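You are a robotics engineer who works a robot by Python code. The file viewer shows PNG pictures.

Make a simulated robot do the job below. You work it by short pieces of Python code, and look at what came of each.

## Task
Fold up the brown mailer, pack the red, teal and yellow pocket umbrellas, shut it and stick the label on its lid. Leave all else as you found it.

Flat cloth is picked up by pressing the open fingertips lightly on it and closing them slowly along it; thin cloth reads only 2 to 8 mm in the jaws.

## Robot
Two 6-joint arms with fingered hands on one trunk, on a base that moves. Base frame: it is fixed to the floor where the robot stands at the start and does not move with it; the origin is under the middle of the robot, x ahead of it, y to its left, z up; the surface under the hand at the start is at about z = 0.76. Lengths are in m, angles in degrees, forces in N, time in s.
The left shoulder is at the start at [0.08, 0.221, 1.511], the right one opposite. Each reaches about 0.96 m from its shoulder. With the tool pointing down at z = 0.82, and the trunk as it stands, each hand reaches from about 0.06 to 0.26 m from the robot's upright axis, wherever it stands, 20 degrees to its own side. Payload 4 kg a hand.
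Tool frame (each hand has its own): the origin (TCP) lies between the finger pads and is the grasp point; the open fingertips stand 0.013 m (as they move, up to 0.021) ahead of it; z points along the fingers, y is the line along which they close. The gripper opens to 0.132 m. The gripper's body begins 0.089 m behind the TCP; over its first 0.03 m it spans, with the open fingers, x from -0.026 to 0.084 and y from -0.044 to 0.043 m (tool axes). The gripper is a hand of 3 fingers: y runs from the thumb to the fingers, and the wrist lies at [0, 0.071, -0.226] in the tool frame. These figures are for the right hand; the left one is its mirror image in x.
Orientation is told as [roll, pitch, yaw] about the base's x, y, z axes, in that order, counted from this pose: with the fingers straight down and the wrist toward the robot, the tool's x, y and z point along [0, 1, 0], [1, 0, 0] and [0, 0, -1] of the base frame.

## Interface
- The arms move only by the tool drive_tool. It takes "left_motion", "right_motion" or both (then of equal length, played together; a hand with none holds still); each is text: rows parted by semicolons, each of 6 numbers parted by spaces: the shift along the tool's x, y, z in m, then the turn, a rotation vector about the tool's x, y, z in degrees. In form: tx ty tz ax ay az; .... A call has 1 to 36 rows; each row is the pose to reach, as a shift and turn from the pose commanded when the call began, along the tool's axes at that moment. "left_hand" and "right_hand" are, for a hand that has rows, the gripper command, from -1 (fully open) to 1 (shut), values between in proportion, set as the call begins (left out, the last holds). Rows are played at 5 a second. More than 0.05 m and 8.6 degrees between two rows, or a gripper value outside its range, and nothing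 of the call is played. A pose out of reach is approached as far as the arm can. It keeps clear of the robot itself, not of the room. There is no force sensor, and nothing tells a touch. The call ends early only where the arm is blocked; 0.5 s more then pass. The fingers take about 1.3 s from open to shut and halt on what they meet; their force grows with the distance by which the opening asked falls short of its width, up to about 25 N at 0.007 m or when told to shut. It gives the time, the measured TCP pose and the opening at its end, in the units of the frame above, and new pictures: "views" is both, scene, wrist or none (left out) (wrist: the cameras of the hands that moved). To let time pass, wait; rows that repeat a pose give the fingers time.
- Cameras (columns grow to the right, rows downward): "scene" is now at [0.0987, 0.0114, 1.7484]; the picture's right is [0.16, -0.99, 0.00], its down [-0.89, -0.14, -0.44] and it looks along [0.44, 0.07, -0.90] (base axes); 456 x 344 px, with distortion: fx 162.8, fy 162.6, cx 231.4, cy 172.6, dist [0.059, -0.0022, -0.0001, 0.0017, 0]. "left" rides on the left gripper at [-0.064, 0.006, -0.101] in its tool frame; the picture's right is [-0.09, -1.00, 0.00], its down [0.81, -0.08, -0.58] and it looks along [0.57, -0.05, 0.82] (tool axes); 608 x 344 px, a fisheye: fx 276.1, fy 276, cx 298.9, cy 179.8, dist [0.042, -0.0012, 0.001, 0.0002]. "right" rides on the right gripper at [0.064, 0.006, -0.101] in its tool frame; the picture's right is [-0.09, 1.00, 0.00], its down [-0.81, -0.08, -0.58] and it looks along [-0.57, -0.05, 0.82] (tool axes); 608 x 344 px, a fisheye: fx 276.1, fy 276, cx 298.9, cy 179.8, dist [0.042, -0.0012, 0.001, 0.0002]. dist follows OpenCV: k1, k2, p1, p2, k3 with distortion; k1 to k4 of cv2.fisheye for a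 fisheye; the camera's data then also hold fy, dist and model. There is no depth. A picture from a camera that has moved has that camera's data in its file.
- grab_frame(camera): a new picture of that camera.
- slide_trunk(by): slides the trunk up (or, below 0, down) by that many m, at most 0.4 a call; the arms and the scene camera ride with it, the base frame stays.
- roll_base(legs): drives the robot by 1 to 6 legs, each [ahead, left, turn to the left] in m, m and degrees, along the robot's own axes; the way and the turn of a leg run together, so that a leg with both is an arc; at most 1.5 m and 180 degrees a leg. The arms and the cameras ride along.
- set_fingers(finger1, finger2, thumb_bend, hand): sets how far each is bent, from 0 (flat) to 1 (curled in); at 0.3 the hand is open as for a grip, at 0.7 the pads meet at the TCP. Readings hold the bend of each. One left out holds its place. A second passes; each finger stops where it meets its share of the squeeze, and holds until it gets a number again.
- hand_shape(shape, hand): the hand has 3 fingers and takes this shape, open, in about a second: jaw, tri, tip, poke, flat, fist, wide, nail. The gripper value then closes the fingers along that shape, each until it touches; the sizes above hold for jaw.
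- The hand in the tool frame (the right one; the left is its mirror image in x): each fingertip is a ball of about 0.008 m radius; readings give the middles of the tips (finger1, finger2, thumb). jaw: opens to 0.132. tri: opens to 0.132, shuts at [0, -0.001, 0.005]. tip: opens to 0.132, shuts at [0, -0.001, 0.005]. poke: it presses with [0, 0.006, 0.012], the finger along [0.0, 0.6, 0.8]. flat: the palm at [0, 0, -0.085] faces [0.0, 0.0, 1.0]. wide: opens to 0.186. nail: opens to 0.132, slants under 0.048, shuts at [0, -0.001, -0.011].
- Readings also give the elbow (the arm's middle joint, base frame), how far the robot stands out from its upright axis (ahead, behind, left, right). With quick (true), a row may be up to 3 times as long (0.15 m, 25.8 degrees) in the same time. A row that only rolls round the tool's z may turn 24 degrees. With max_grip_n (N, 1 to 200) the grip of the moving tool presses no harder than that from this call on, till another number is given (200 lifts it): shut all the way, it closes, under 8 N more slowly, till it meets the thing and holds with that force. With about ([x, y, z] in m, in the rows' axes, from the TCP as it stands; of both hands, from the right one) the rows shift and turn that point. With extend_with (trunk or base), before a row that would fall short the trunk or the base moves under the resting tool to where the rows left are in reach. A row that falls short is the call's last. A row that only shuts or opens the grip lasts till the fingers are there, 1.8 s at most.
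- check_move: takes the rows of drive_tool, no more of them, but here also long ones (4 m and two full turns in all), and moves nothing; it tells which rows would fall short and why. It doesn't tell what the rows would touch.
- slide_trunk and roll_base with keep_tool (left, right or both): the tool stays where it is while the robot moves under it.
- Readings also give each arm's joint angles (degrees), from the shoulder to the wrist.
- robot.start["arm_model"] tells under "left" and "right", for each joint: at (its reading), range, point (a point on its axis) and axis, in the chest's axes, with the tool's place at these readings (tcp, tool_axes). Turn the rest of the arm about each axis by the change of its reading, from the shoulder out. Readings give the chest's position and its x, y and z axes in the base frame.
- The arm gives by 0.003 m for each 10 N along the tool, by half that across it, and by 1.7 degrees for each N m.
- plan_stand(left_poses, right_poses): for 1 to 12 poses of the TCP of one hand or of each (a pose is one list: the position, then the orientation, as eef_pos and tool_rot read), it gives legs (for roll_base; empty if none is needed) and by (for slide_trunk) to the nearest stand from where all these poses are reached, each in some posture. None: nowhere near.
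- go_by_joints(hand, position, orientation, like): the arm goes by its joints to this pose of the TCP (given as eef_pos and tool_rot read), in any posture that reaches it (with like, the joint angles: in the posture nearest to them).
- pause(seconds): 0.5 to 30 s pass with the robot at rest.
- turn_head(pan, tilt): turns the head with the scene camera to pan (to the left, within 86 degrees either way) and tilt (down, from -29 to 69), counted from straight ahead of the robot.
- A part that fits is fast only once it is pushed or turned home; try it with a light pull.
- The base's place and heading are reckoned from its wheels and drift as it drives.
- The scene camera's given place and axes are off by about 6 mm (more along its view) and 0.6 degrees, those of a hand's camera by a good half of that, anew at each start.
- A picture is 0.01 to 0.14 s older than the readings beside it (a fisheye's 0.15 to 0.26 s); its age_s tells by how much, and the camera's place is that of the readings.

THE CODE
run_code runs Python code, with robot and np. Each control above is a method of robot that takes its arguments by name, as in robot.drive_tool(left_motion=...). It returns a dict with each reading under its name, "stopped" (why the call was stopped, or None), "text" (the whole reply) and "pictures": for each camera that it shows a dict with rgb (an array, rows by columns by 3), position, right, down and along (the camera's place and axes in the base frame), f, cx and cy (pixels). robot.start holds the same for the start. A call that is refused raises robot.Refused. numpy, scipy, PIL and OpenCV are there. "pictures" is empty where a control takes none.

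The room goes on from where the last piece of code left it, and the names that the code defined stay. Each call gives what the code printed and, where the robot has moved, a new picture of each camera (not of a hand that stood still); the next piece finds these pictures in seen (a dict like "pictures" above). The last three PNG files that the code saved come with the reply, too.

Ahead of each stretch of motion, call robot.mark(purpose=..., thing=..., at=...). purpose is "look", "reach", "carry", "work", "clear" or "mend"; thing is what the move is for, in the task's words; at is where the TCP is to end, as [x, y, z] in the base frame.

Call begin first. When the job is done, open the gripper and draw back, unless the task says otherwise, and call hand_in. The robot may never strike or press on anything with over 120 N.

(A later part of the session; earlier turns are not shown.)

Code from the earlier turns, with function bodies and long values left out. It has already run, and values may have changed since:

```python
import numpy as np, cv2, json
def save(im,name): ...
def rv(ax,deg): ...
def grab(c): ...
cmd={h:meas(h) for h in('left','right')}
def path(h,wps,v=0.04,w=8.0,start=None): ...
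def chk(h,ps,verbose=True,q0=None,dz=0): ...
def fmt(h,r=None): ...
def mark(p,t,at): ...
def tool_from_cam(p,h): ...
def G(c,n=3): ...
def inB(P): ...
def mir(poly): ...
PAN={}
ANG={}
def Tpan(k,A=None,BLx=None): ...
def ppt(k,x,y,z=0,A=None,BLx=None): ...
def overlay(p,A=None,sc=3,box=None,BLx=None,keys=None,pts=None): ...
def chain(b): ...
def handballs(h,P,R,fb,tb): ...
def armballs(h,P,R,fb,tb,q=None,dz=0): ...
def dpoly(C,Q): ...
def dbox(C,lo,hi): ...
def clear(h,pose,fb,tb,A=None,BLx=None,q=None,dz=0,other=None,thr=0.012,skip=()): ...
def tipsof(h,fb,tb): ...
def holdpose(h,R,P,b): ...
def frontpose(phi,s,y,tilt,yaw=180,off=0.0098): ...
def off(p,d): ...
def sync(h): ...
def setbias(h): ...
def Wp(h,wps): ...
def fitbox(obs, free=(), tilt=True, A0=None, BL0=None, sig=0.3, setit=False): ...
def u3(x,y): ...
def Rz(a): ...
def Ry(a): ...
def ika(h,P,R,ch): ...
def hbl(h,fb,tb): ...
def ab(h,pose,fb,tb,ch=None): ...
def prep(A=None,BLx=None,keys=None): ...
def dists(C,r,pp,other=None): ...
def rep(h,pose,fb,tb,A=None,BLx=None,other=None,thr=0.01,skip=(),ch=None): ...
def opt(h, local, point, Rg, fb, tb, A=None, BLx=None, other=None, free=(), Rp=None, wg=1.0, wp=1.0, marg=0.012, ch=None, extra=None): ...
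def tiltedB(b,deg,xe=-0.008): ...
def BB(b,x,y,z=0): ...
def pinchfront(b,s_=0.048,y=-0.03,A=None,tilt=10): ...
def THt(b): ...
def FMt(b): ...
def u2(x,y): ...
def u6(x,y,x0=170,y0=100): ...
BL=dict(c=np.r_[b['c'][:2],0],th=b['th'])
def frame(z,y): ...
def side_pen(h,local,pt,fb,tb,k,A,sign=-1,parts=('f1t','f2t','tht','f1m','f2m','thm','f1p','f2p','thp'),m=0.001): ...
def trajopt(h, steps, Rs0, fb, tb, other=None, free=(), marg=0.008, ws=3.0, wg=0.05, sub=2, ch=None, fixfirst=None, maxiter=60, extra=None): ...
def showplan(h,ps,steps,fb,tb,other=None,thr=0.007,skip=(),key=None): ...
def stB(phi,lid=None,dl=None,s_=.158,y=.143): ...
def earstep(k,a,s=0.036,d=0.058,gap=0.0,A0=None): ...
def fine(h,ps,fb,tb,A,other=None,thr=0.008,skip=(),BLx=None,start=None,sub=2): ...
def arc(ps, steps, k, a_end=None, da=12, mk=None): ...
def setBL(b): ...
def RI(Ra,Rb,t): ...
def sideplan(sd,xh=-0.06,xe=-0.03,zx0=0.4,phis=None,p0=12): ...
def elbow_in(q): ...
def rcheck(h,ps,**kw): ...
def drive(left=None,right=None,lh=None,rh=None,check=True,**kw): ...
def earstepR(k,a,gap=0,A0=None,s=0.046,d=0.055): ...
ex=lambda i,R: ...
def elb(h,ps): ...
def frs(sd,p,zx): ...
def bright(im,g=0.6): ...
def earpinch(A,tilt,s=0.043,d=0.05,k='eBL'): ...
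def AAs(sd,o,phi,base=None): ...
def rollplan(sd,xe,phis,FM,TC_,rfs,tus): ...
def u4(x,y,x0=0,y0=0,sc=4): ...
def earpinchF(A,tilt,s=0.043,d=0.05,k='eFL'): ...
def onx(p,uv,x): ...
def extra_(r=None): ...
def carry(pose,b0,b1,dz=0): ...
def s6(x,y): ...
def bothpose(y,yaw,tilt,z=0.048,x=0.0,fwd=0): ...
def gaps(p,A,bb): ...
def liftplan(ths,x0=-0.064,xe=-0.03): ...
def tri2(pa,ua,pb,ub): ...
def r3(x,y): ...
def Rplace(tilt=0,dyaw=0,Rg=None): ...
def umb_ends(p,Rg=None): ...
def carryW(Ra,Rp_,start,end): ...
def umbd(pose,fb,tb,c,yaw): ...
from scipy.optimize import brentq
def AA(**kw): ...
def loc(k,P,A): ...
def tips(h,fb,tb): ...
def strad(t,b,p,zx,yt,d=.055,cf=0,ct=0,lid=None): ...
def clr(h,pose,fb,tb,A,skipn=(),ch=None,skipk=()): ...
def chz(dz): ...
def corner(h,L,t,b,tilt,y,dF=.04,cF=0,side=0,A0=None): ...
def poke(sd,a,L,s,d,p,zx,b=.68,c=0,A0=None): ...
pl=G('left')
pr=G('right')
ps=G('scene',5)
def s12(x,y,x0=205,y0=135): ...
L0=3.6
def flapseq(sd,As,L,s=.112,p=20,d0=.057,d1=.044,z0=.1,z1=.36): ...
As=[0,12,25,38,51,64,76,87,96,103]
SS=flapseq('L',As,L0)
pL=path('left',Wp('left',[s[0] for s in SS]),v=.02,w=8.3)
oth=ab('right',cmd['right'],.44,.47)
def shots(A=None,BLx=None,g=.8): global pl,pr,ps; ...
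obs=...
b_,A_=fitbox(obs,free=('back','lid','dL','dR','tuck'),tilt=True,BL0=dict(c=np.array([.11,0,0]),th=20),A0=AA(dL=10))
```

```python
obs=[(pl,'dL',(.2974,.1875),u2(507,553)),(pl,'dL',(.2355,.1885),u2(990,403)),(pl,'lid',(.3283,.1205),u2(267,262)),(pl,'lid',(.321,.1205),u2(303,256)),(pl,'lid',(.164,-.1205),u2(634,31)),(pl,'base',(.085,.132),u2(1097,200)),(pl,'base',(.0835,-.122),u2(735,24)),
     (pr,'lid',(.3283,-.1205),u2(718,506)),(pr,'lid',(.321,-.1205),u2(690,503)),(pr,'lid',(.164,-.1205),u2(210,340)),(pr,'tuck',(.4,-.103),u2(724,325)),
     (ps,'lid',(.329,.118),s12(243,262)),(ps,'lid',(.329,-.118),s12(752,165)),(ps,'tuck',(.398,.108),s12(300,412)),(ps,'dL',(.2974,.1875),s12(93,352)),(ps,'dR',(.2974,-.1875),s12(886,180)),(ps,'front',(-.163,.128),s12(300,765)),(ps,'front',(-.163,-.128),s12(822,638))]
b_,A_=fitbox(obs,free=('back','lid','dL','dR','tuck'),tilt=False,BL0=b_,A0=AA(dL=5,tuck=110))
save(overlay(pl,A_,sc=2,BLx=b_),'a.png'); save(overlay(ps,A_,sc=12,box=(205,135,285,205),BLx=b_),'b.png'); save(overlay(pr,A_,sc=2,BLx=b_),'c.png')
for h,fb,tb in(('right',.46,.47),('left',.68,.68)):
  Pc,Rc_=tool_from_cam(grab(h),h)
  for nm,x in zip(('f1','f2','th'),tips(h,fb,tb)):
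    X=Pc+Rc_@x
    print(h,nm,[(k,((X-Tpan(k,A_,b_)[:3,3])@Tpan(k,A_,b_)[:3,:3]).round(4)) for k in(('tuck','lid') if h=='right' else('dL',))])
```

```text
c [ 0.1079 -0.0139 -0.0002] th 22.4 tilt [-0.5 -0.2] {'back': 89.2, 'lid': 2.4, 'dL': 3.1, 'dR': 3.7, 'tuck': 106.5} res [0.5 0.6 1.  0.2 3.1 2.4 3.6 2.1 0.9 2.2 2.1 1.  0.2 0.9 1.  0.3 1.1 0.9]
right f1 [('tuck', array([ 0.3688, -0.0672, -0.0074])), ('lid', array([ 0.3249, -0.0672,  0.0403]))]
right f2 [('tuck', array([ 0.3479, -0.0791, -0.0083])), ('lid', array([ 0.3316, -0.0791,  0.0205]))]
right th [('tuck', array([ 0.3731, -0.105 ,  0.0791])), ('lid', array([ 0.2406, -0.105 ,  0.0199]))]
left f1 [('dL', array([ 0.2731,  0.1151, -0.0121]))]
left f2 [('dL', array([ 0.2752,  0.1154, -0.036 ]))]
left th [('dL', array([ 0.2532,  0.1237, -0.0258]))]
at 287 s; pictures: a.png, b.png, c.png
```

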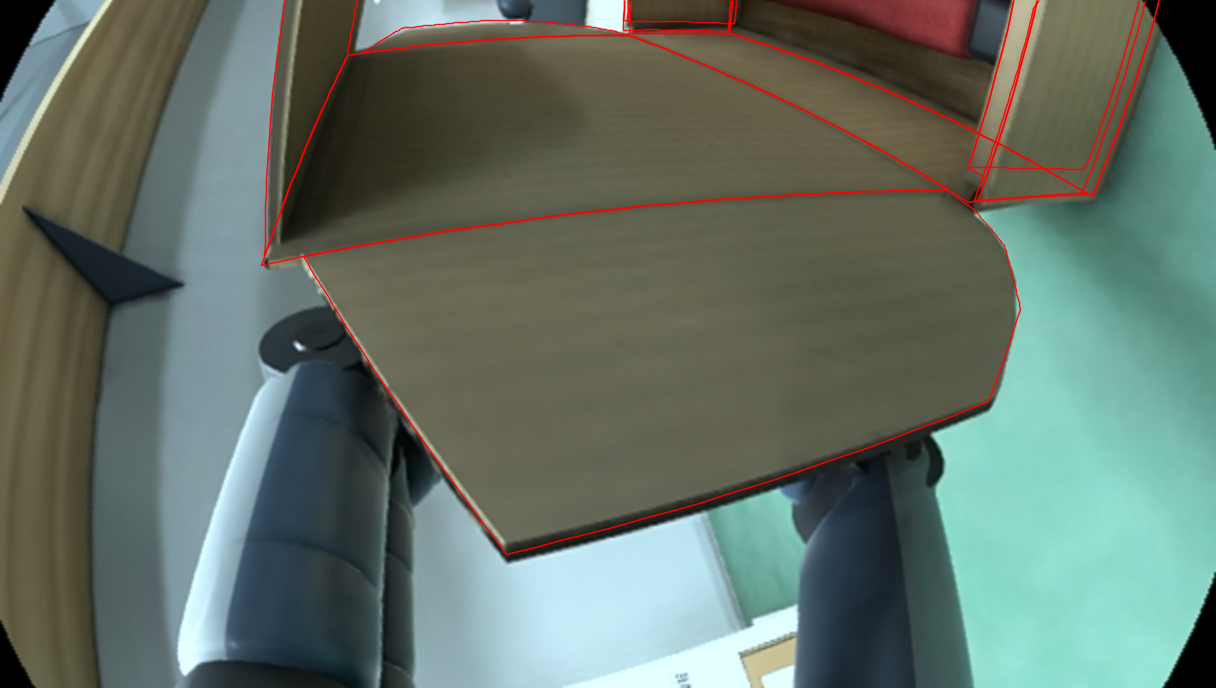

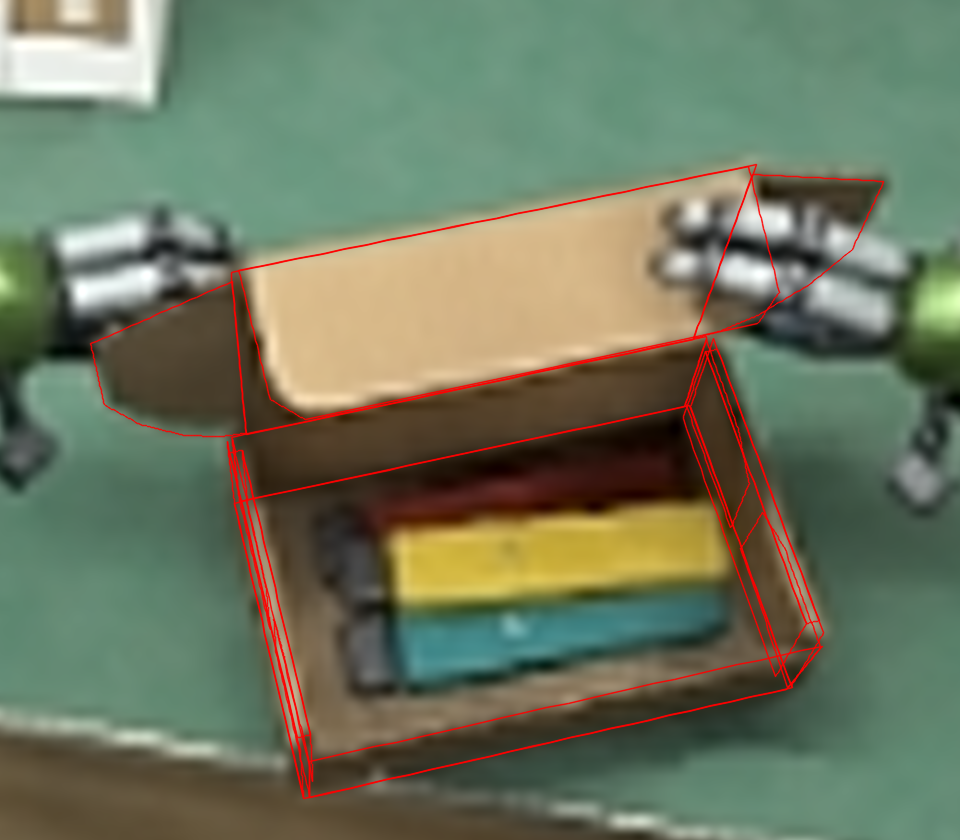

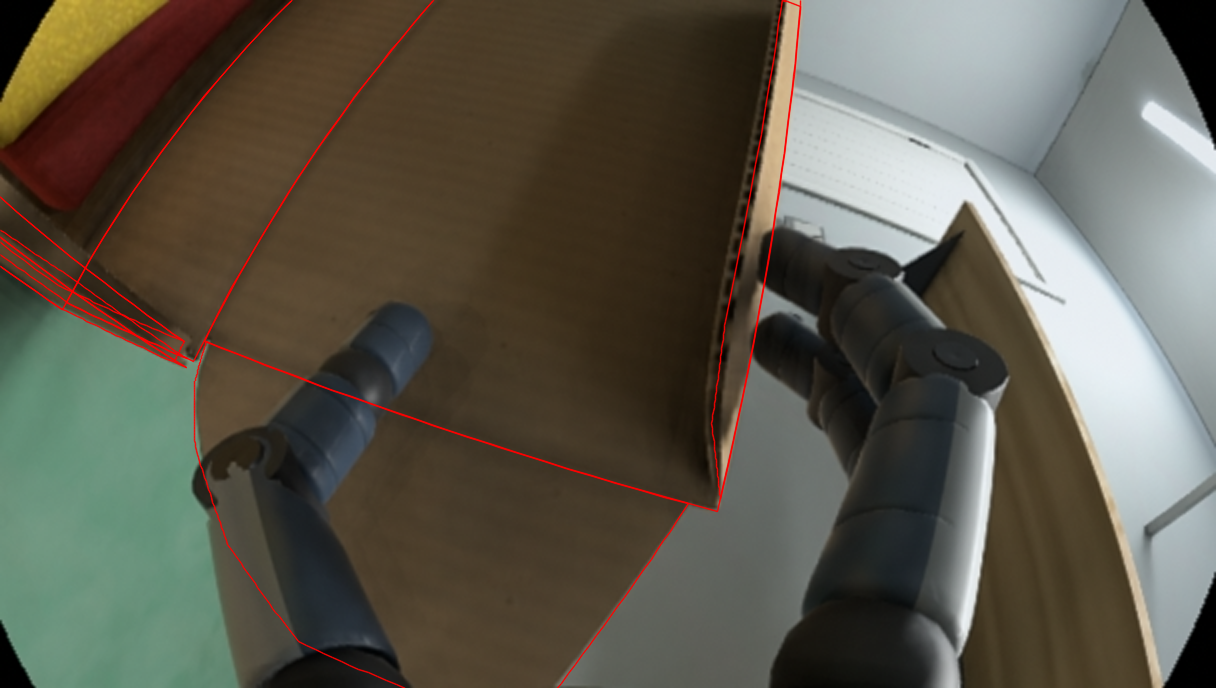

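```python
setBL(b_); ANG.update(back=89.2,lid=2.4,dL=3,dR=3,tuck=107); EY=rv([0,0,1],BL['th'])@np.array([0,1.,0])
def wrench(sd,a,b,p,zx,s,d,ct=0,cf=0,A0=None):
    h='right' if sd=='R' else 'left'; sg=-1 if sd=='R' else 1; k='d'+sd
    A=dict(A0 or ANG); A[k]=a; T=tips(h,b,b); u=Tpan('lid',A)[:3,0]
    Pt=ppt(k,.163+s,sg*(.1205+d),-.0095-ct,A)
    def pose(psi):
        R=rv(u,sg*psi)@frs(sd,p,zx); return Pt-R@T[2],R
    def f(psi):
        P,R=pose(psi); X=P+T[:2]@R.T
        return min(loc('lid',X,A)[:,2].min(),loc(k,X,A)[:,2].min())-.0095-cf
    g=np.arange(-80,80,4.); v=[f(x) for x in g]; ii=[i for i in range(len(g)-1) if v[i]>0>=v[i+1]]
    psi=brentq(f,g[ii[-1]],g[ii[-1]+1]); return pose(psi),A,psi
out=[]
import itertools,time
t0=time.time()
for b,p,zx,s in itertools.product((.5,.54,.58),(35,50,65,80),(0,.3,.6),(.08,.10)):
    try:
        res=[]
        for a in(0,25,50,70):
            po,A,psi=wrench('L',a,b,p,zx,s,.056); c,q=clr('left',po,b,b,A,('f1t','f2t','tht','thm')); X=loc('lid',po[0]+po[1]@tips('left',b,b)[1],A); res.append((c[0],c[1],a,q,psi,X))
        w=min(res,key=lambda r:r[0]); out.append((round(w[0]*1e3,1),str(w[1]),w[2],b,p,zx,s,'J6',round(min(r[3][4] for r in res)),'J7',round(min(r[3][5] for r in res)),'psi',[round(r[4]) for r in res],'f2',res[0][5][:2].round(3).tolist(),res[-1][5][:2].round(3).tolist()))
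    except Exception as e: pass
out.sort(reverse=True); print(time.time()-t0,len(out))
for o in out[:30]: print(o)
```

```text
14.994957208633423 72
(np.float64(17.3), 'tuck:f2m', 70, 0.5, 35, 0.3, 0.1, 'J6', -98, 'J7', -104, 'psi', [-41, -16, 9, 29], 'f2', [0.331, 0.133], [0.331, 0.116])
(np.float64(16.9), 'tuck:f1m', 70, 0.5, 35, 0.6, 0.1, 'J6', -87, 'J7', -98, 'psi', [-42, -17, 8, 28], 'f2', [0.333, 0.136], [0.333, 0.117])
(np.float64(14.2), 'tuck:f2m', 70, 0.5, 35, 0, 0.1, 'J6', -106, 'J7', -112, 'psi', [-38, -13, 12, 32], 'f2', [0.329, 0.13], [0.329, 0.115])
(np.float64(11.0), 'tuck:f2m', 70, 0.54, 35, 0.3, 0.1, 'J6', -98, 'J7', -112, 'psi', [-48, -23, 2, 22], 'f2', [0.321, 0.141], [0.321, 0.119])
(np.float64(10.7), 'tuck:f1m', 70, 0.54, 35, 0.6, 0.1, 'J6', -89, 'J7', -107, 'psi', [-50, -25, 0, 20], 'f2', [0.322, 0.144], [0.322, 0.12])
(np.float64(8.0), 'tuck:f2m', 70, 0.54, 35, 0, 0.1, 'J6', -106, 'J7', -118, 'psi', [-45, -20, 5, 25], 'f2', [0.319, 0.138], [0.319, 0.118])
(np.float64(5.7), 'tuck:f2m', 70, 0.58, 35, 0.3, 0.1, 'J6', -99, 'J7', -123, 'psi', [-59, -34, -9, 11], 'f2', [0.31, 0.15], [0.31, 0.122])
(np.float64(4.9), 'tuck:f1m', 70, 0.58, 35, 0.6, 0.1, 'J6', -92, 'J7', -119, 'psi', [-62, -37, -12, 8], 'f2', [0.312, 0.153], [0.312, 0.123])
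(np.float64(3.0), 'tuck:f2m', 70, 0.58, 35, 0, 0.1, 'J6', -105, 'J7', -127, 'psi', [-54, -29, -4, 16], 'f2', [0.308, 0.147], [0.308, 0.12])
(np.float64(2.1), 'tuck:f2m', 25, 0.5, 50, 0.3, 0.1, 'J6', -103, 'J7', -89, 'psi', [-30, -7, 14, 27], 'f2', [0.317, 0.117], [0.317, 0.1])
(np.float64(0.2), 'tuck:f1m', 70, 0.5, 50, 0.6, 0.1, 'J6', -102, 'J7', -80, 'psi', [-30, -7, 15, 29], 'f2', [0.32, 0.119], [0.32, 0.103])
(np.float64(-0.7), 'tuck:f2m', 70, 0.5, 35, 0.3, 0.08, 'J6', -94, 'J7', -105, 'psi', [-41, -16, 9, 29], 'f2', [0.311, 0.133], [0.311, 0.116])
(np.float64(-1.8), 'tuck:f2m', 70, 0.5, 35, 0, 0.08, 'J6', -103, 'J7', -112, 'psi', [-38, -13, 12, 32], 'f2', [0.309, 0.13], [0.309, 0.115])
(np.float64(-1.9), 'tuck:f2m', 0, 0.5, 50, 0, 0.1, 'J6', -108, 'J7', -99, 'psi', [-29, -7, 13, 26], 'f2', [0.315, 0.114], [0.315, 0.097])
(np.float64(-2.3), 'tuck:f1m', 70, 0.5, 35, 0.6, 0.08, 'J6', -84, 'J7', -99, 'psi', [-42, -17, 8, 28], 'f2', [0.313, 0.136], [0.313, 0.117])
(np.float64(-4.3), 'tuck:f1m', 70, 0.58, 35, 0.6, 0.08, 'J6', -89, 'J7', -121, 'psi', [-62, -37, -12, 8], 'f2', [0.292, 0.153], [0.292, 0.123])
(np.float64(-4.9), 'tuck:f2m', 70, 0.54, 50, 0.3, 0.1, 'J6', -103, 'J7', -96, 'psi', [-35, -10, 15, 35], 'f2', [0.309, 0.127], [0.309, 0.114])
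(np.float64(-5.1), 'tuck:f1m', 70, 0.58, 35, 0, 0.08, 'J6', -102, 'J7', -128, 'psi', [-54, -29, -4, 16], 'f2', [0.288, 0.147], [0.288, 0.12])
(np.float64(-5.7), 'tuck:f1m', 70, 0.58, 35, 0.3, 0.08, 'J6', -96, 'J7', -124, 'psi', [-59, -34, -9, 11], 'f2', [0.29, 0.15], [0.29, 0.122])
(np.float64(-6.0), 'tuck:f1m', 70, 0.54, 35, 0, 0.08, 'J6', -103, 'J7', -119, 'psi', [-45, -20, 5, 25], 'f2', [0.299, 0.138], [0.299, 0.118])
(np.float64(-6.0), 'tuck:f1m', 50, 0.54, 50, 0, 0.08, 'J6', -104, 'J7', -104, 'psi', [-34, -9, 16, 32], 'f2', [0.286, 0.125], [0.286, 0.11])
(np.float64(-6.7), 'tuck:f2m', 50, 0.5, 50, 0, 0.08, 'J6', -105, 'J7', -99, 'psi', [-29, -7, 13, 26], 'f2', [0.295, 0.114], [0.295, 0.097])
(np.float64(-6.7), 'tuck:f1m', 70, 0.58, 50, 0, 0.1, 'J6', -107, 'J7', -112, 'psi', [-41, -16, 9, 29], 'f2', [0.298, 0.135], [0.298, 0.117])
(np.float64(-6.8), 'tuck:f1p', 25, 0.54, 80, 0.3, 0.08, 'J6', -124, 'J7', -76, 'psi', [-26, -6, 13, 25], 'f2', [0.257, 0.11], [0.257, 0.093])
(np.float64(-6.9), 'tuck:f1m', 70, 0.58, 65, 0, 0.1, 'J6', -121, 'J7', -102, 'psi', [-35, -10, 15, 35], 'f2', [0.285, 0.127], [0.285, 0.114])
(np.float64(-6.9), 'tuck:f1m', 70, 0.54, 35, 0.3, 0.08, 'J6', -95, 'J7', -113, 'psi', [-48, -23, 2, 22], 'f2', [0.301, 0.141], [0.301, 0.119])
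(np.float64(-7.0), 'tuck:f2m', 0, 0.5, 65, 0.3, 0.1, 'J6', -116, 'J7', -79, 'psi', [-25, -6, 12, 22], 'f2', [0.3, 0.104], [0.3, 0.085])
(np.float64(-7.4), 'tuck:f1m', 70, 0.54, 50, 0.6, 0.1, 'J6', -104, 'J7', -88, 'psi', [-36, -11, 14, 34], 'f2', [0.311, 0.129], [0.311, 0.115])
(np.float64(-7.4), 'tuck:f1m', 0, 0.54, 80, 0.3, 0.1, 'J6', -127, 'J7', -78, 'psi', [-26, -6, 13, 25], 'f2', [0.277, 0.11], [0.277, 0.093])
(np.float64(-7.6), 'tuck:f1m', 70, 0.58, 50, 0.3, 0.08, 'J6', -97, 'J7', -105, 'psi', [-43, -18, 7, 27], 'f2', [0.281, 0.138], [0.281, 0.117])
at 287 s; pictures: none, as the robot has not moved
```

```python
def fball(h,b):
    sx=1 if h=='right' else -1; c=chain(b); out=[];r=[]
    for xx in(.012,-.012):
        for i in range(3):
            for t in np.linspace(0,1,13): y,z=c[i]+(c[i+1]-c[i])*t; out.append([xx,y,z]); r.append([.0105,.0095,.008][i])
    return np.array(out),np.array(r)
def sdist(k,X,A,BLx=None):
    pp=prep(A,BLx,[k])[:1]; d=dists(X,np.zeros(len(X)),pp)[k]; z=loc(k,X,A)[:,2]
    ins=np.isclose(d,np.abs(z),atol=1e-6); return np.where(ins&(z>0),-d,d),z
def forkR(sd,a,lead,rho,p,A):
    sg=-1 if sd=='R' else 1; u=Tpan('lid',A)[:3,0]; R=frs(sd,p,0); R=rv(EY,rho)@R
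    Lab=A['back']+A['lid']-90
    return rv(u,sg*(a+lead))@rv(EY,-Lab)@R
def fork(sd,a,b,rho,p,s,d,ct=0,lead=None,A0=None):
    h='right' if sd=='R' else 'left'; sg=-1 if sd=='R' else 1; k='d'+sd
    A=dict(A0 or ANG); A[k]=a; Pt=ppt(k,.163+s,sg*(.1205+d),.0095+ct,A); C,r=fball(h,b)
    def pose(l): R=forkR(sd,a,l,rho,p,A); return Pt-R@THt(b),R
    def f(l): P,R=pose(l); return (sdist(k,P+C@R.T,A)[0]-r).min()-.0015
    if lead is None:
        g=np.arange(-10,60,2.); v=[f(x) for x in g]; i=[i for i in range(len(g)-1) if v[i]>0>=v[i+1]][0]; lead=brentq(f,g[i],g[i+1])
    P,R=pose(lead); X=P+C@R.T; i=(sdist(k,X,A)[0]-r).argmin()
    return (P,R),A,lead,loc(k,X[i],A),f(lead)
oth=ab('right',cmd['right'],.46,.47)
for b,rho,p,s,d in((.54,32,0,.052,.014),(.54,36,0,.052,.014),(.5,30,0,.045,.012),(.58,42,0,.06,.014),(.58,42,10,.06,.018)):
    print(b,rho,p,s,d)
    for a in(3,50,80,105):
        po,A,l,X,c=fork('L',a,b,rho,p,s,d); print('  ',a,round(l),X.round(3),rep('left',po,b,b,A,thr=.008,other=oth))
```

```text
0.54 32 0 0.052 0.014
   3 16 [ 0.293  0.194 -0.01 ] dL:f1m=4 dL:f1p=2 dL:tht=1 lid:tht=8 q=[19, 0, 74, 58, -83, -68]
   50 16 [ 0.293  0.194 -0.01 ] dL:f1m=4 dL:f1p=2 dL:tht=1 lid:tht=8 q=[-11, -21, 91, 45, -18, -13]
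   80 16 [ 0.293  0.194 -0.01 ] dL:f1m=4 dL:f1p=2 dL:tht=1 lid:tht=6 q=[-39, -12, 84, -62, -41, 119]
   105 16 [ 0.293  0.194 -0.01 ] dL:f1m=4 dL:f1p=2 dL:tht=1 lid:tht=2 tuck:f1p=6 q=[-45, 3, 68, -63, -67, 138]
0.54 36 0 0.052 0.014
   3 24 [ 0.292  0.19  -0.011] dL:f1m=2 dL:f1p=2 dL:tht=1 lid:tht=8 q=[19, -5, 77, 61, -77, -61]
   50 24 [ 0.292  0.19  -0.011] dL:f1m=2 dL:f1p=2 dL:tht=1 lid:tht=8 q=[-19, -20, 90, 6, -10, 35]
   80 24 [ 0.292  0.19  -0.011] dL:f1m=2 dL:f1p=2 dL:tht=1 lid:tht=6 q=[-42, -9, 80, -66, -48, 132]
   105 24 [ 0.292  0.19  -0.011] dL:f1m=2 dL:f1p=2 dL:tht=1 lid:tht=2 tuck:cam=5 tuck:f1p=8 q=[-46, 9, 61, -64, -72, 147]
0.5 30 0 0.045 0.012
   3 16 [ 0.294  0.193 -0.011] dL:f1m=5 dL:f1p=3 dL:tht=1 lid:tht=6 q=[19, -1, 74, 57, -81, -69]
   50 16 [ 0.294  0.193 -0.011] dL:f1m=5 dL:f1p=3 dL:tht=1 lid:tht=6 q=[-11, -20, 91, 39, -18, -10]
   80 16 [ 0.294  0.193 -0.011] dL:f1m=5 dL:f1p=3 dL:tht=1 lid:tht=4 q=[-39, -12, 84, -61, -42, 117]
   105 16 [ 0.294  0.193 -0.011] dL:f1m=5 dL:f1p=3 dL:tht=1 lid:tht=0 tuck:f1m=7 tuck:f1p=6 q=[-45, 4, 68, -62, -68, 135]
0.58 42 0 0.06 0.014
   3 27 [ 0.289  0.189 -0.011] dL:f1m=1 dL:f1p=2 dL:tht=1 lid:tht=8 q=[19, -6, 78, 64, -77, -56]
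   50 27 [ 0.289  0.189 -0.011] dL:f1m=2 dL:f1p=2 dL:tht=1 lid:tht=8 q=[-21, -20, 89, -8, -6, 56]
   80 27 [ 0.289  0.189 -0.011] dL:f1m=2 dL:f1p=2 dL:tht=1 lid:tht=6 q=[-43, -7, 78, -70, -49, 142]
   105 27 [ 0.289  0.189 -0.011] dL:f1m=2 dL:f1p=2 dL:tht=1 lid:thm=7 lid:tht=2 tuck:cam=-2 q=[-46, 11, 57, -68, -72, 156]
0.58 42 10 0.06 0.018
   3 36 [ 0.294  0.197 -0.008] dL:f1m=4 dL:f1p=2 dL:tht=1 q=[17, -8, 85, 57, -78, -45]
   50 36 [ 0.294  0.197 -0.008] dL:f1m=4 dL:f1p=2 dL:tht=1 q=[-22, -21, 95, -4, -18, 58]
   80 36 [ 0.294  0.197 -0.008] dL:f1m=4 dL:f1p=2 dL:tht=1 q=[-42, -8, 84, -58, -51, 135]
   105 36 [ 0.294  0.197 -0.008] dL:f1m=4 dL:f1p=2 dL:tht=1 lid:tht=6 tuck:cam=-17 tuck:f1p=6 q=[-45, 9, 65, -60, -72, 153]
at 287 s; pictures: none, as the robot has not moved
```

```python
def tball(b):
    c=chain(b); out=[];r=[]
    for i in range(3):
        for t in np.linspace(0,1,13): y,z=c[i]+(c[i+1]-c[i])*t; out.append([0,-y,z]); r.append([.0105,.0095,.008][i])
    return np.array(out),np.array(r)
def sdist(k,X,A,BLx=None):
    Lc=loc(k,X,A); Q=np.array(PAN[k][3]); E=np.roll(Q,-1,0)-Q; V=Lc[:,None,:2]-Q[None]
    cr=E[None,:,0]*V[...,1]-E[None,:,1]*V[...,0]; ins=(cr>=0).all(1)|(cr<=0).all(1)
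    t=np.clip((V*E).sum(2)/(E*E).sum(1),0,1); e=np.sqrt(((V-t[...,None]*E)**2).sum(2)).min(1)
    return np.where(ins,-Lc[:,2],np.hypot(e,Lc[:,2])),Lc
def fork(sd,a,b,rho,p,s,d,ct=0,lead=None,A0=None):
    # rho>0: thumb in front (inner), fingers behind; rho<0: fingers in front, thumb behind
    h='right' if sd=='R' else 'left'; sg=-1 if sd=='R' else 1; k='d'+sd
    A=dict(A0 or ANG); A[k]=a; Pt=ppt(k,.163+s,sg*(.1205+d),.0095+ct,A); T=tips(h,b,b)
    C,r=fball(h,b) if rho>0 else tball(b)
    def pose(l):
        R=forkR(sd,a,l,rho,p,A)
        if rho>0: return Pt-R@T[2],R
        P=Pt-R@T[1]; z=loc(k,P+R@T[0],A)[2]
        return P+Tpan(k,A)[:3,2]*max(0,.0095+ct-z),R
    def f(l): P,R=pose(l); return (sdist(k,P+C@R.T,A)[0]-r).min()-.0015
    if lead is None:
        g=np.arange(-30,70,4.); v=[f(x) for x in g]; i=[i for i in range(len(g)-1) if v[i]>0>=v[i+1]][0]; lead=brentq(f,g[i],g[i+1],xtol=.1)
    P,R=pose(lead); dd,Lc=sdist(k,P+C@R.T,A); i=(dd-r).argmin()
    return (P,R),A,lead,Lc[i],f(lead)
BLsave=dict(BL); BL['c']=np.array([.128,.008,0]); BL['th']=4.; EY=rv([0,0,1],BL['th'])@np.array([0,1.,0])
out=[]; t0=time.time()
for b,rho,p,s,d in list(itertools.product((.5,.56),(30,40),(0,10,20,30),(.055,),(.01,)))+list(itertools.product((.5,.56,.6),(-30,-42),(15,25,35),(.095,.11),(.012,))):
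    try:
        res=[]; l=None
        for a in(3,35,55,72):
            po,A,l,X,c=fork('L',a,b,rho,p,s,d,lead=l); c,q=clr('left',po,b,b,A,skipk=('dL',)); res.append((c[0],c[1],a,q))
        w=min(res,key=lambda r:r[0]); out.append((b,rho,p,s,'lead',round(l),'X',(X[:2]-[.163,.1205]).round(3).tolist(),round(w[0]*1e3,1),str(w[1]),w[2],'J5',[round(r[3][3]) for r in res],'J6',[round(r[3][4]) for r in res],'J7',[round(r[3][5]) for r in res]))
    except Exception as e: pass
print(time.time()-t0)
for o in out: print(*o)
BL.update(BLsave); EY=rv([0,0,1],BL['th'])@np.array([0,1.,0])
```

```text
5.276700496673584
0.5 30 0 0.055 lead 15 X [0.139, 0.073] 3.4 lid:tht 72 J5 [52, 60, 58, 30] J6 [-89, -67, -42, -19] J7 [-85, -59, -40, 1]
0.5 30 10 0.055 lead 16 X [0.139, 0.073] 3.5 lid:tht 72 J5 [44, 50, 46, 30] J6 [-93, -75, -55, -36] J7 [-79, -50, -30, 1]
0.5 30 20 0.055 lead 21 X [0.143, 0.073] 3.5 lid:tht 72 J5 [37, 42, 37, 24] J6 [-96, -80, -63, -49] J7 [-70, -39, -17, 10]
0.5 30 30 0.055 lead 52 X [0.152, 0.054] -1.2 tuck:cam 72 J5 [36, 31, 16, -2] J6 [-90, -69, -56, -53] J7 [-37, -2, 30, 62]
0.5 40 0 0.055 lead 35 X [0.135, 0.073] 3.5 lid:tht 72 J5 [61, 67, 53, -52] J6 [-83, -49, -18, -18] J7 [-64, -42, -12, 106]
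0.5 40 10 0.055 lead 36 X [0.136, 0.077] 3.5 lid:tht 72 J5 [53, 56, 44, -7] J6 [-88, -59, -33, -22] J7 [-58, -32, -4, 60]
0.5 40 20 0.055 lead 39 X [0.138, 0.075] 3.5 lid:tht 72 J5 [46, 49, 41, 15] J6 [-93, -70, -48, -33] J7 [-53, -25, 0, 39]
0.5 40 30 0.055 lead 45 X [0.141, 0.075] 3.5 lid:tht 72 J5 [41, 44, 37, 19] J6 [-97, -76, -57, -43] J7 [-45, -15, 8, 40]
0.56 30 0 0.055 lead 7 X [0.127, 0.072] 3.5 lid:tht 72 J5 [49, 60, 61, 52] J6 [-86, -74, -51, -27] J7 [-99, -66, -50, -27]
0.56 30 10 0.055 lead 8 X [0.13, 0.071] 3.5 lid:tht 72 J5 [41, 50, 49, 40] J6 [-91, -79, -61, -42] J7 [-89, -57, -39, -15]
0.56 30 20 0.055 lead 11 X [0.135, 0.071] 3.5 lid:tht 72 J5 [33, 42, 41, 33] J6 [-95, -85, -70, -55] J7 [-81, -49, -29, -7]
0.56 30 30 0.055 lead 18 X [0.141, 0.072] 3.6 lid:tht 72 J5 [27, 35, 35, 29] J6 [-99, -90, -77, -65] J7 [-71, -39, -19, 3]
0.56 40 0 0.055 lead 23 X [0.125, 0.075] 3.5 lid:tht 72 J5 [57, 67, 67, 20] J6 [-89, -62, -34, -9] J7 [-75, -51, -36, 25]
0.56 40 10 0.055 lead 25 X [0.127, 0.073] 3.5 lid:tht 72 J5 [49, 57, 55, 33] J6 [-93, -71, -47, -25] J7 [-70, -43, -24, 12]
0.56 40 20 0.055 lead 28 X [0.13, 0.074] 3.5 lid:tht 72 J5 [42, 50, 47, 33] J6 [-96, -78, -58, -39] J7 [-64, -35, -15, 13]
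0.56 40 30 0.055 lead 33 X [0.134, 0.075] 3.5 lid:tht 72 J5 [36, 44, 42, 33] J6 [-100, -84, -67, -51] J7 [-57, -27, -7, 17]
0.5 -30 15 0.11 lead 20 X [0.034, 0.049] 4.8 tuck:f2p 72 J5 [39, -12, -41, -47] J6 [-48, -34, -51, -69] J7 [-105, -29, 19, 41]
0.5 -30 25 0.095 lead 59 X [0.024, 0.053] -7.4 lid:f1t 72 J5 [-29, -40, -37, -31] J6 [-52, -81, -93, -97] J7 [-5, 39, 59, 76]
0.5 -30 25 0.11 lead 12 X [0.039, 0.053] -1.0 tuck:f2p 72 J5 [27, -11, -32, -39] J6 [-54, -46, -59, -75] J7 [-100, -37, 4, 27]
0.5 -30 35 0.095 lead 55 X [0.031, 0.058] -9.5 tuck:palm 72 J5 [-27, -34, -30, -24] J6 [-65, -89, -99, -102] J7 [-11, 31, 52, 70]
0.5 -30 35 0.11 lead 9 X [0.046, 0.062] -8.0 tuck:f2p 72 J5 [14, -17, -30, -34] J6 [-58, -59, -72, -86] J7 [-92, -34, -1, 21]
0.5 -42 15 0.11 lead 43 X [0.043, 0.059] -1.1 lid:f1t 72 J5 [-5, -55, -55, -50] J6 [-23, -57, -81, -94] J7 [-52, 26, 44, 58]
0.5 -42 25 0.095 lead 62 X [0.032, 0.065] -12.5 tuck:wrist 72 J5 [-47, -48, -41, -31] J6 [-54, -88, -100, -100] J7 [8, 41, 60, 79]
0.5 -42 25 0.11 lead 34 X [0.047, 0.064] 1.4 lid:f1t 72 J5 [-7, -48, -49, -45] J6 [-33, -62, -84, -97] J7 [-56, 12, 33, 48]
0.5 -42 35 0.095 lead 56 X [0.037, 0.069] -7.7 tuck:neck 72 J5 [-43, -43, -36, -26] J6 [-63, -94, -105, -106] J7 [-1, 33, 53, 71]
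0.5 -42 35 0.11 lead 56 X [0.052, 0.068] -18.1 tuck:palm 72 J5 [-42, -43, -36, -27] J6 [-65, -96, -107, -109] J7 [-3, 31, 51, 69]
0.56 -30 15 0.095 lead 3 X [0.037, 0.029] 6.3 lid:f2t 72 J5 [46, 22, -21, -42] J6 [-59, -36, -35, -51] J7 [-125, -77, -16, 21]
0.56 -30 15 0.11 lead 3 X [0.052, 0.029] -1.6 tuck:f2p 72 J5 [45, 21, -20, -41] J6 [-61, -38, -37, -53] J7 [-123, -75, -17, 19]
0.56 -30 25 0.095 lead -2 X [0.04, 0.038] 6.3 lid:f2t 72 J5 [35, 8, -20, -35] J6 [-60, -45, -48, -61] J7 [-118, -68, -21, 10]
0.56 -30 25 0.11 lead -2 X [0.055, 0.038] -5.9 tuck:f2p 72 J5 [34, 8, -19, -34] J6 [-62, -47, -50, -63] J7 [-117, -67, -22, 8]
0.56 -30 35 0.095 lead -6 X [0.045, 0.046] 2.1 tuck:f2p 72 J5 [23, -3, -23, -32] J6 [-61, -54, -61, -73] J7 [-112, -60, -23, 4]
0.56 -30 35 0.11 lead -6 X [0.06, 0.046] -8.9 tuck:f2p 72 J5 [23, -3, -22, -31] J6 [-63, -56, -63, -76] J7 [-110, -60, -24, 2]
0.56 -42 15 0.095 lead 26 X [0.038, 0.052] 3.7 lid:f1t 72 J5 [38, -48, -56, -54] J6 [-30, -36, -63, -81] J7 [-105, 5, 32, 46]
0.56 -42 15 0.11 lead 22 X [0.051, 0.062] 1.7 tuck:f2p 55 J5 [41, -40, -55, -55] J6 [-35, -33, -59, -79] J7 [-111, -7, 25, 41]
0.56 -42 25 0.095 lead 17 X [0.043, 0.054] 6.3 lid:f2t 72 J5 [26, -37, -49, -49] J6 [-36, -42, -66, -83] J7 [-100, -12, 18, 34]
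0.56 -42 25 0.11 lead 15 X [0.056, 0.066] -2.6 tuck:f2p 72 J5 [27, -34, -48, -49] J6 [-40, -43, -66, -84] J7 [-102, -18, 14, 31]
0.56 -42 35 0.095 lead 9 X [0.049, 0.057] 6.3 lid:f2t 72 J5 [15, -34, -45, -45] J6 [-41, -51, -72, -88] J7 [-95, -21, 7, 25]
0.56 -42 35 0.11 lead 8 X [0.063, 0.063] -7.1 tuck:f2p 72 J5 [15, -32, -44, -45] J6 [-44, -52, -73, -89] J7 [-96, -25, 4, 22]
0.6 -30 25 0.095 lead -22 X [0.05, 0.027] 5.7 tuck:f2p 72 J5 [39, 28, 7, -17] J6 [-70, -54, -45, -48] J7 [-138, -101, -65, -26]
0.6 -30 25 0.11 lead -22 X [0.065, 0.027] -6.9 tuck:f2p 72 J5 [39, 27, 7, -17] J6 [-72, -56, -48, -50] J7 [-136, -100, -65, -27]
0.6 -30 35 0.095 lead -20 X [0.054, 0.035] 0.8 tuck:f2p 72 J5 [29, 10, -10, -25] J6 [-67, -56, -56, -64] J7 [-127, -84, -47, -17]
0.6 -30 35 0.11 lead -20 X [0.069, 0.035] -9.2 tuck:f2p 72 J5 [28, 10, -10, -25] J6 [-69, -58, -58, -66] J7 [-126, -83, -48, -18]
0.6 -42 15 0.095 lead 14 X [0.043, 0.056] 6.3 lid:f2t 72 J5 [50, -23, -53, -56] J6 [-41, -25, -48, -69] J7 [-125, -30, 18, 36]
0.6 -42 15 0.11 lead 12 X [0.058, 0.061] -1.4 tuck:f2p 55 J5 [48, -16, -51, -55] J6 [-45, -26, -47, -69] J7 [-124, -38, 13, 32]
0.6 -42 25 0.095 lead 5 X [0.054, 0.035] 6.3 lid:f2t 72 J5 [38, -19, -45, -50] J6 [-44, -34, -54, -73] J7 [-119, -40, 3, 23]
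0.6 -42 25 0.11 lead 5 X [0.064, 0.065] -6.2 tuck:f2p 72 J5 [36, -18, -44, -49] J6 [-47, -36, -55, -75] J7 [-117, -41, 1, 21]
0.6 -42 35 0.095 lead -2 X [0.057, 0.04] 3.7 tuck:f2p 72 J5 [26, -22, -41, -45] J6 [-46, -44, -62, -80] J7 [-113, -42, -6, 14]
0.6 -42 35 0.11 lead -2 X [0.072, 0.04] -10.2 tuck:f2p 72 J5 [25, -21, -41, -45] J6 [-48, -46, -64, -81] J7 [-112, -43, -7, 12]
at 287 s; pictures: none, as the robot has not moved
```

```python
bF=.56; pF=17; sF=.05
def fk(sd,a,rho,d,ct,lead,A0=None,s=None): return fork(sd,a,bF,rho,pF,s or sF,d,ct,lead,A0)
for rho,d,ct,lead in((46,.085,.008,12),(46,.06,.008,12),(46,.04,.008,12),(44,.012,.006,12),(38,.008,.002,10),(32,.008,0,None)):
    po,A,l,X,c=fk('L',3,rho,d,ct,lead); print(rho,d,round(l),'finger clr',round(c*1e3,1),X.round(3),rep('left',po,bF,bF,A,thr=.008))
c0=cmd['left']; Fo=fk('L',3,46,.085,.008,12)[0]; Fi=fk('L',3,42,.010,.006,12)[0]
nrm=Tpan('dL',ANG)[:3,2]; dd_=Tpan('dL',ANG)[:3,1]
w1=(c0[0]-nrm*.006+dd_*.035-np.array([0,0,.004]),RI(c0[1],Fo[1],.3))
w2=(Fo[0]-nrm*.024+dd_*.0,RI(c0[1],Fo[1],.8))
pL=path('left',[w1,w2,Fo,Fi+(.026,)],v=.035,w=8.3); print(len(pL)); chk('left',pL); elb('left',pL)
fine('left',pL[:2],.62,.62,ANG,thr=.006); fine('left',pL[2:],bF,bF,ANG,thr=.006,start=pL[1])
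```

```text
46 0.085 12 finger clr 11.6 [ 0.263  0.194 -0.02 ]  q=[26, 10, 65, 43, -108, -65]
46 0.06 12 finger clr 10.7 [ 0.263  0.169 -0.02 ]  q=[23, 10, 65, 44, -106, -62]
46 0.04 12 finger clr 10.7 [ 0.263  0.149 -0.02 ]  q=[20, 11, 65, 46, -104, -60]
44 0.012 12 finger clr 11.0 [ 0.264  0.12  -0.021] dL:tht=7 q=[17, 10, 66, 46, -101, -58]
38 0.008 10 finger clr 8.0 [ 0.285  0.195 -0.019] dL:tht=4 lid:tht=5 q=[15, 10, 69, 44, -98, -61]
32 0.008 13 finger clr -0.0 [ 0.29   0.191 -0.012] dL:f1p=2 dL:tht=1 lid:f1t=8 lid:tht=4 q=[15, 6, 75, 42, -94, -60]
11
Traceback (most recent call last):
  File "code201", line 9, in <module>
    pL=path('left',[w1,w2,Fo,Fi+(.026,)],v=.035,w=8.3); print(len(pL)); chk('left',pL); elb('left',pL)
                                                                        ~~~^^^^^^^^^^^
  File "code8", line 47, in chk
    q,e=ikW(h,P,R,q,dz); Q.append(q[JI]); E.append(e)
        ~~~^^^^^^^^^^^^
  File "code8", line 11, in ikW
    return ik(h,Rc.T@(np.asarray(P)-c),Rc.T@R,qnow(h) if q0 is None else q0)
  File "code3", line 22, in ik
    p,r,pts,axs=fk(h,q,True)
                ~~^^^^^^^^^^
TypeError: fk() missing 3 required positional arguments: 'd', 'ct', and 'lead'
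at 287 s; pictures: none, as the robot has not moved
```

```python
import linecache,ast
fkk=fk
defs={}
for i in range(1,205):
    src=''.join(linecache.getlines('code%d'%i))
    if not src: continue
    try: tr=ast.parse(src)
    except Exception: continue
    for nd in tr.body:
        if isinstance(nd,ast.FunctionDef): defs.setdefault(nd.name,[]).append((i,ast.get_source_segment(src,nd)))
print({k:[i for i,_ in v] for k,v in defs.items() if len(v)>1})
print([s for i,s in defs['fk']])
```

```text
{'fk': [3, 201], 'chest': [7, 8], 'drive': [8, 95], 'tips': [8, 183], 'res': [13, 16, 34], 'G': [15, 17], 'earstepR': [85, 98], 'AAs': [105, 113], 'rollplan': [105, 113], 'onx': [124, 125], 'bothpose': [140, 141], 'gaps': [140, 141], 'liftplan': [146, 148], 'poke': [184, 186], 'shots': [190, 195], 'sdist': [199, 200], 'fork': [199, 200]}
["def fk(h,q,full=False):\n    m=AM[h]; R=np.eye(3); t=np.zeros(3); pts=[];axs=[]\n    for i in JI:\n        a=np.array(m['axis'][i]); p=np.array(m['point'][i])\n        pts.append(R@p+t); axs.append(R@a)\n        Ri=rv(a,q[i]-m['at'][i]); t=t+R@(p-Ri@p); R=R@Ri\n    P=R@np.array(m['tcp'])+t; Rt=R@orth(np.array(m['tool_axes']).T)\n    return (P,Rt,np.array(pts),np.array(axs)) if full else (P,Rt)", 'def fk(sd,a,rho,d,ct,lead,A0=None,s=None): return fork(sd,a,bF,rho,pF,s or sF,d,ct,lead,A0)']
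at 287 s; pictures: none, as the robot has not moved
```

```python
exec(defs['fk'][0][1])
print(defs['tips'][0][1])
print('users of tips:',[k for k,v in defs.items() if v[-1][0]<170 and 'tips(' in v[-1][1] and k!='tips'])
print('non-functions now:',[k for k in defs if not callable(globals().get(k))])
pL=path('left',[w1,w2,Fo,Fi+(.026,)],v=.035,w=8.3); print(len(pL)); chk('left',pL); elb('left',pL)
fine('left',pL[:2],.62,.62,ANG,thr=.006); fine('left',pL[2:],bF,bF,ANG,thr=.006,start=pL[1])
```

```text
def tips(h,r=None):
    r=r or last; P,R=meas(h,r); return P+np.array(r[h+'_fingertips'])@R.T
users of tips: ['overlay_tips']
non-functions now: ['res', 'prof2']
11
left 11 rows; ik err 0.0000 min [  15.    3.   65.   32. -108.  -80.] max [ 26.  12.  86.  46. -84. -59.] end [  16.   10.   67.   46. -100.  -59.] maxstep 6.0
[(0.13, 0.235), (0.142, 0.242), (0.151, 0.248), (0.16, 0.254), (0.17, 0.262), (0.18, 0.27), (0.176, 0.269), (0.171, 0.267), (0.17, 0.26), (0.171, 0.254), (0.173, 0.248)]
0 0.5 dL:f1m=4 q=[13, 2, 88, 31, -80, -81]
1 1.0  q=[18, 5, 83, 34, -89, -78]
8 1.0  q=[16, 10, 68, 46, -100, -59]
at 287 s; pictures: none, as the robot has not moved
```

```python
mark('mend','left dust flap of the brown mailer',Fi[0])
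drive(pL,lh=0.3); setbias('left')
shots()
```

```text
left P=[0.141  0.1408 0.9161] dP=[-1.   0.   3.4] dR=0.4 gap=0.0459 bend=[0.56, 0.56, 0.56] q=[  16.    9.   69.   46. -100.  -58.]
bias left [-1.1  0.4  2.5]
at 290 s; pictures: scene, left, a.png, b.png, c.png
```

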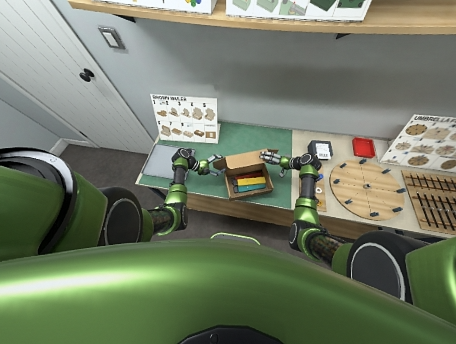

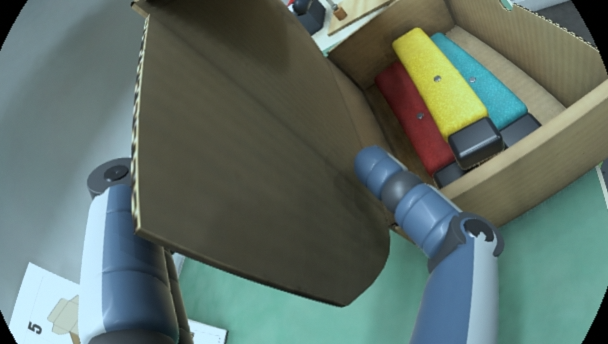

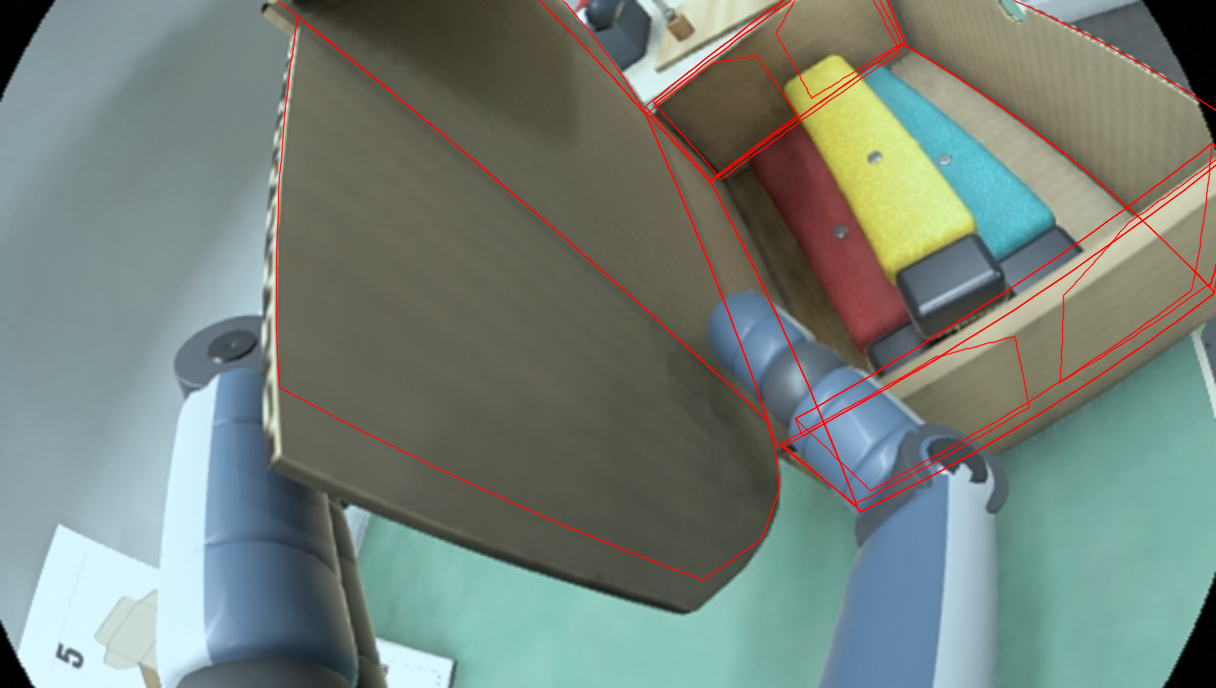

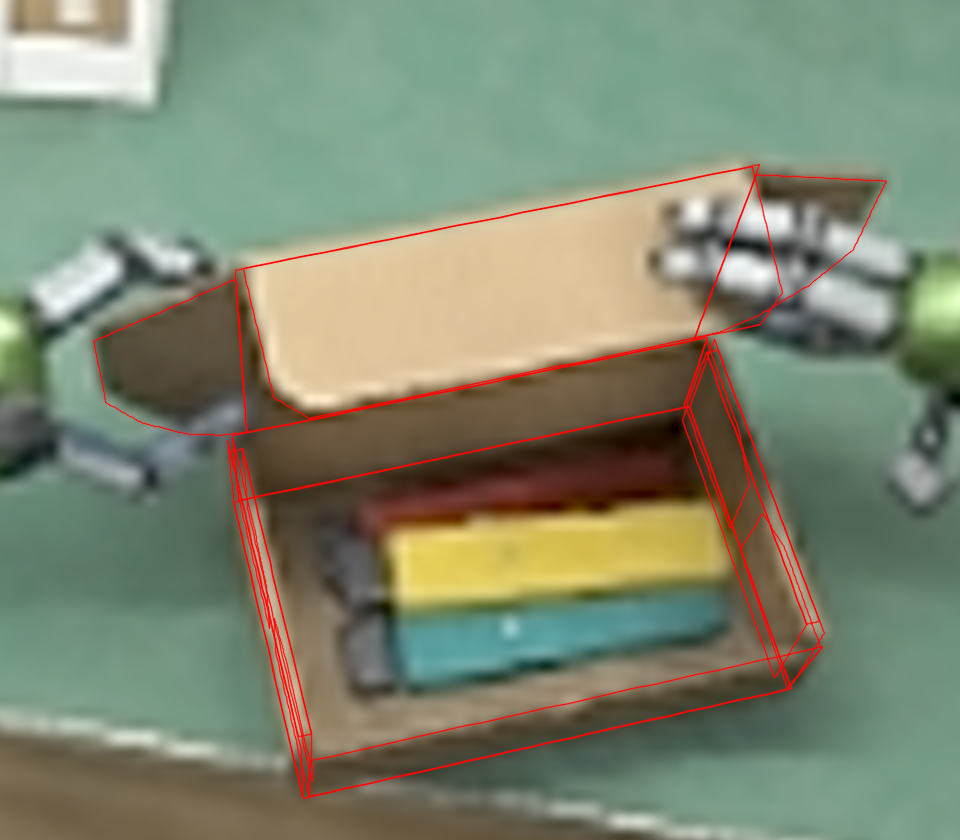

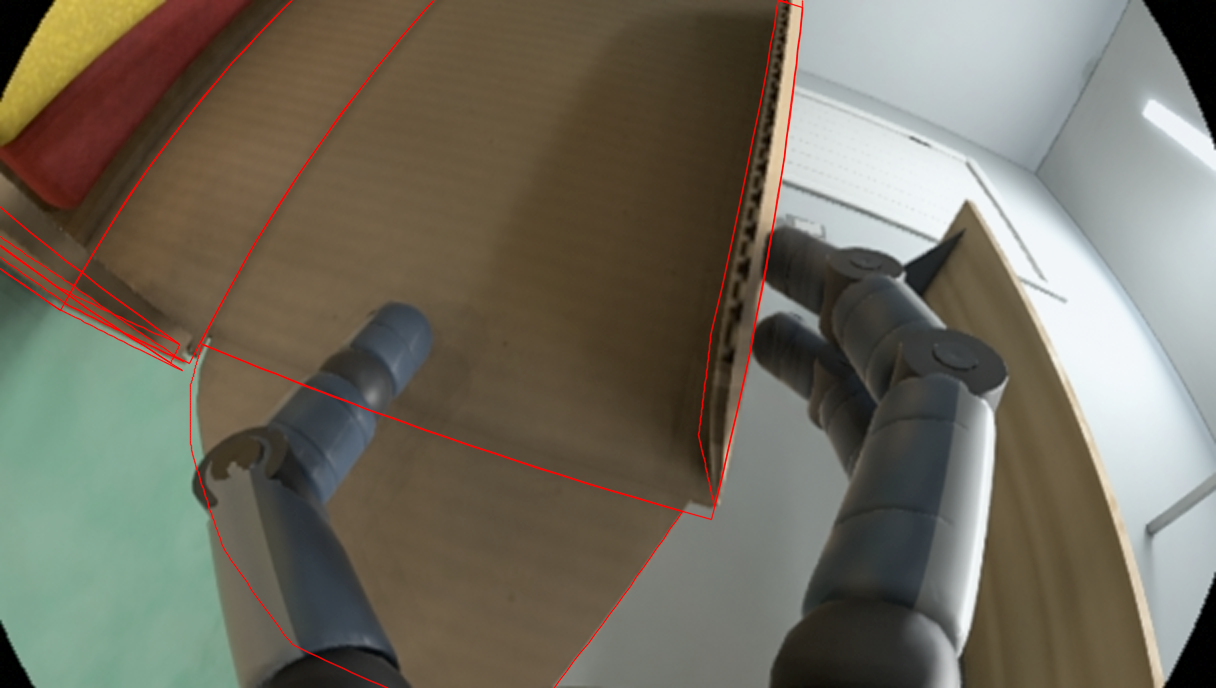

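```python
def setbox(c,th):
    global EY
    BL['c']=np.array([c[0],c[1],0.]); BL['th']=float(th); EY=rv([0,0,1],BL['th'])@np.array([0,1.,0])
ANG.update(dL=-1,dR=1,tuck=106)
cA=BL['c'].copy(); thA=BL['th']; piv=np.array([.198,-.083,0])
W_=[]
for i,t in enumerate(np.linspace(0,1,7)):
    setbox(piv+rv([0,0,1],-18*t)@(cA-piv),thA-18*t)
    po,A,l,X,c=fkk('L',-1,42-2*t,.006,0,16+8*t); W_.append(po); print(round(c*1e3,1),rep('left',po,bF,bF,A,thr=.005))
print(BL)
pL=path('left',Wp('left',W_),v=.02); print(len(pL)); chk('left',pL)
mark('mend','brown mailer (turn it back square)',pL[-1][0])
drive(pL); setbias('left')
shots()
```

```text
8.5 dL:tht=1 lid:tht=3 q=[16, 11, 66, 46, -99, -59]
7.0 dL:tht=1 lid:tht=3 q=[16, 14, 61, 45, -99, -61]
5.6 dL:tht=1 lid:tht=3 q=[16, 17, 57, 44, -99, -63]
4.0 dL:tht=1 lid:tht=3 q=[15, 21, 51, 43, -98, -65]
2.4 dL:f1p=5 dL:tht=1 lid:tht=3 q=[15, 25, 45, 43, -97, -68]
1.0 dL:f1p=3 dL:tht=1 lid:tht=3 q=[14, 29, 38, 42, -95, -71] OVER 0.003
-0.3 dL:f1p=3 dL:tht=1 lid:tht=3 q=[14, 36, 27, 41, -92, -75] OVER 0.015
{'c': array([0.13366325, 0.01057167, 0.        ]), 'th': 4.436456250464751}
7
left 7 rows; ik err 0.0001 min [ 14.  11.  23.  41. -98. -77.] max [ 16.  37.  65.  46. -91. -59.] end [ 14.  37.  23.  41. -91. -77.] maxstep 13.0
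left P=[0.2205 0.1476 0.9132] dP=[0.  0.9 2.1] dR=0.2 gap=0.0474 bend=[0.56, 0.56, 0.55] q=[ 14.  34.  30.  41. -93. -74.]
bias left [-0.8  0.4  2.2]
at 292 s; pictures: scene, left, a.png, b.png, c.png
```

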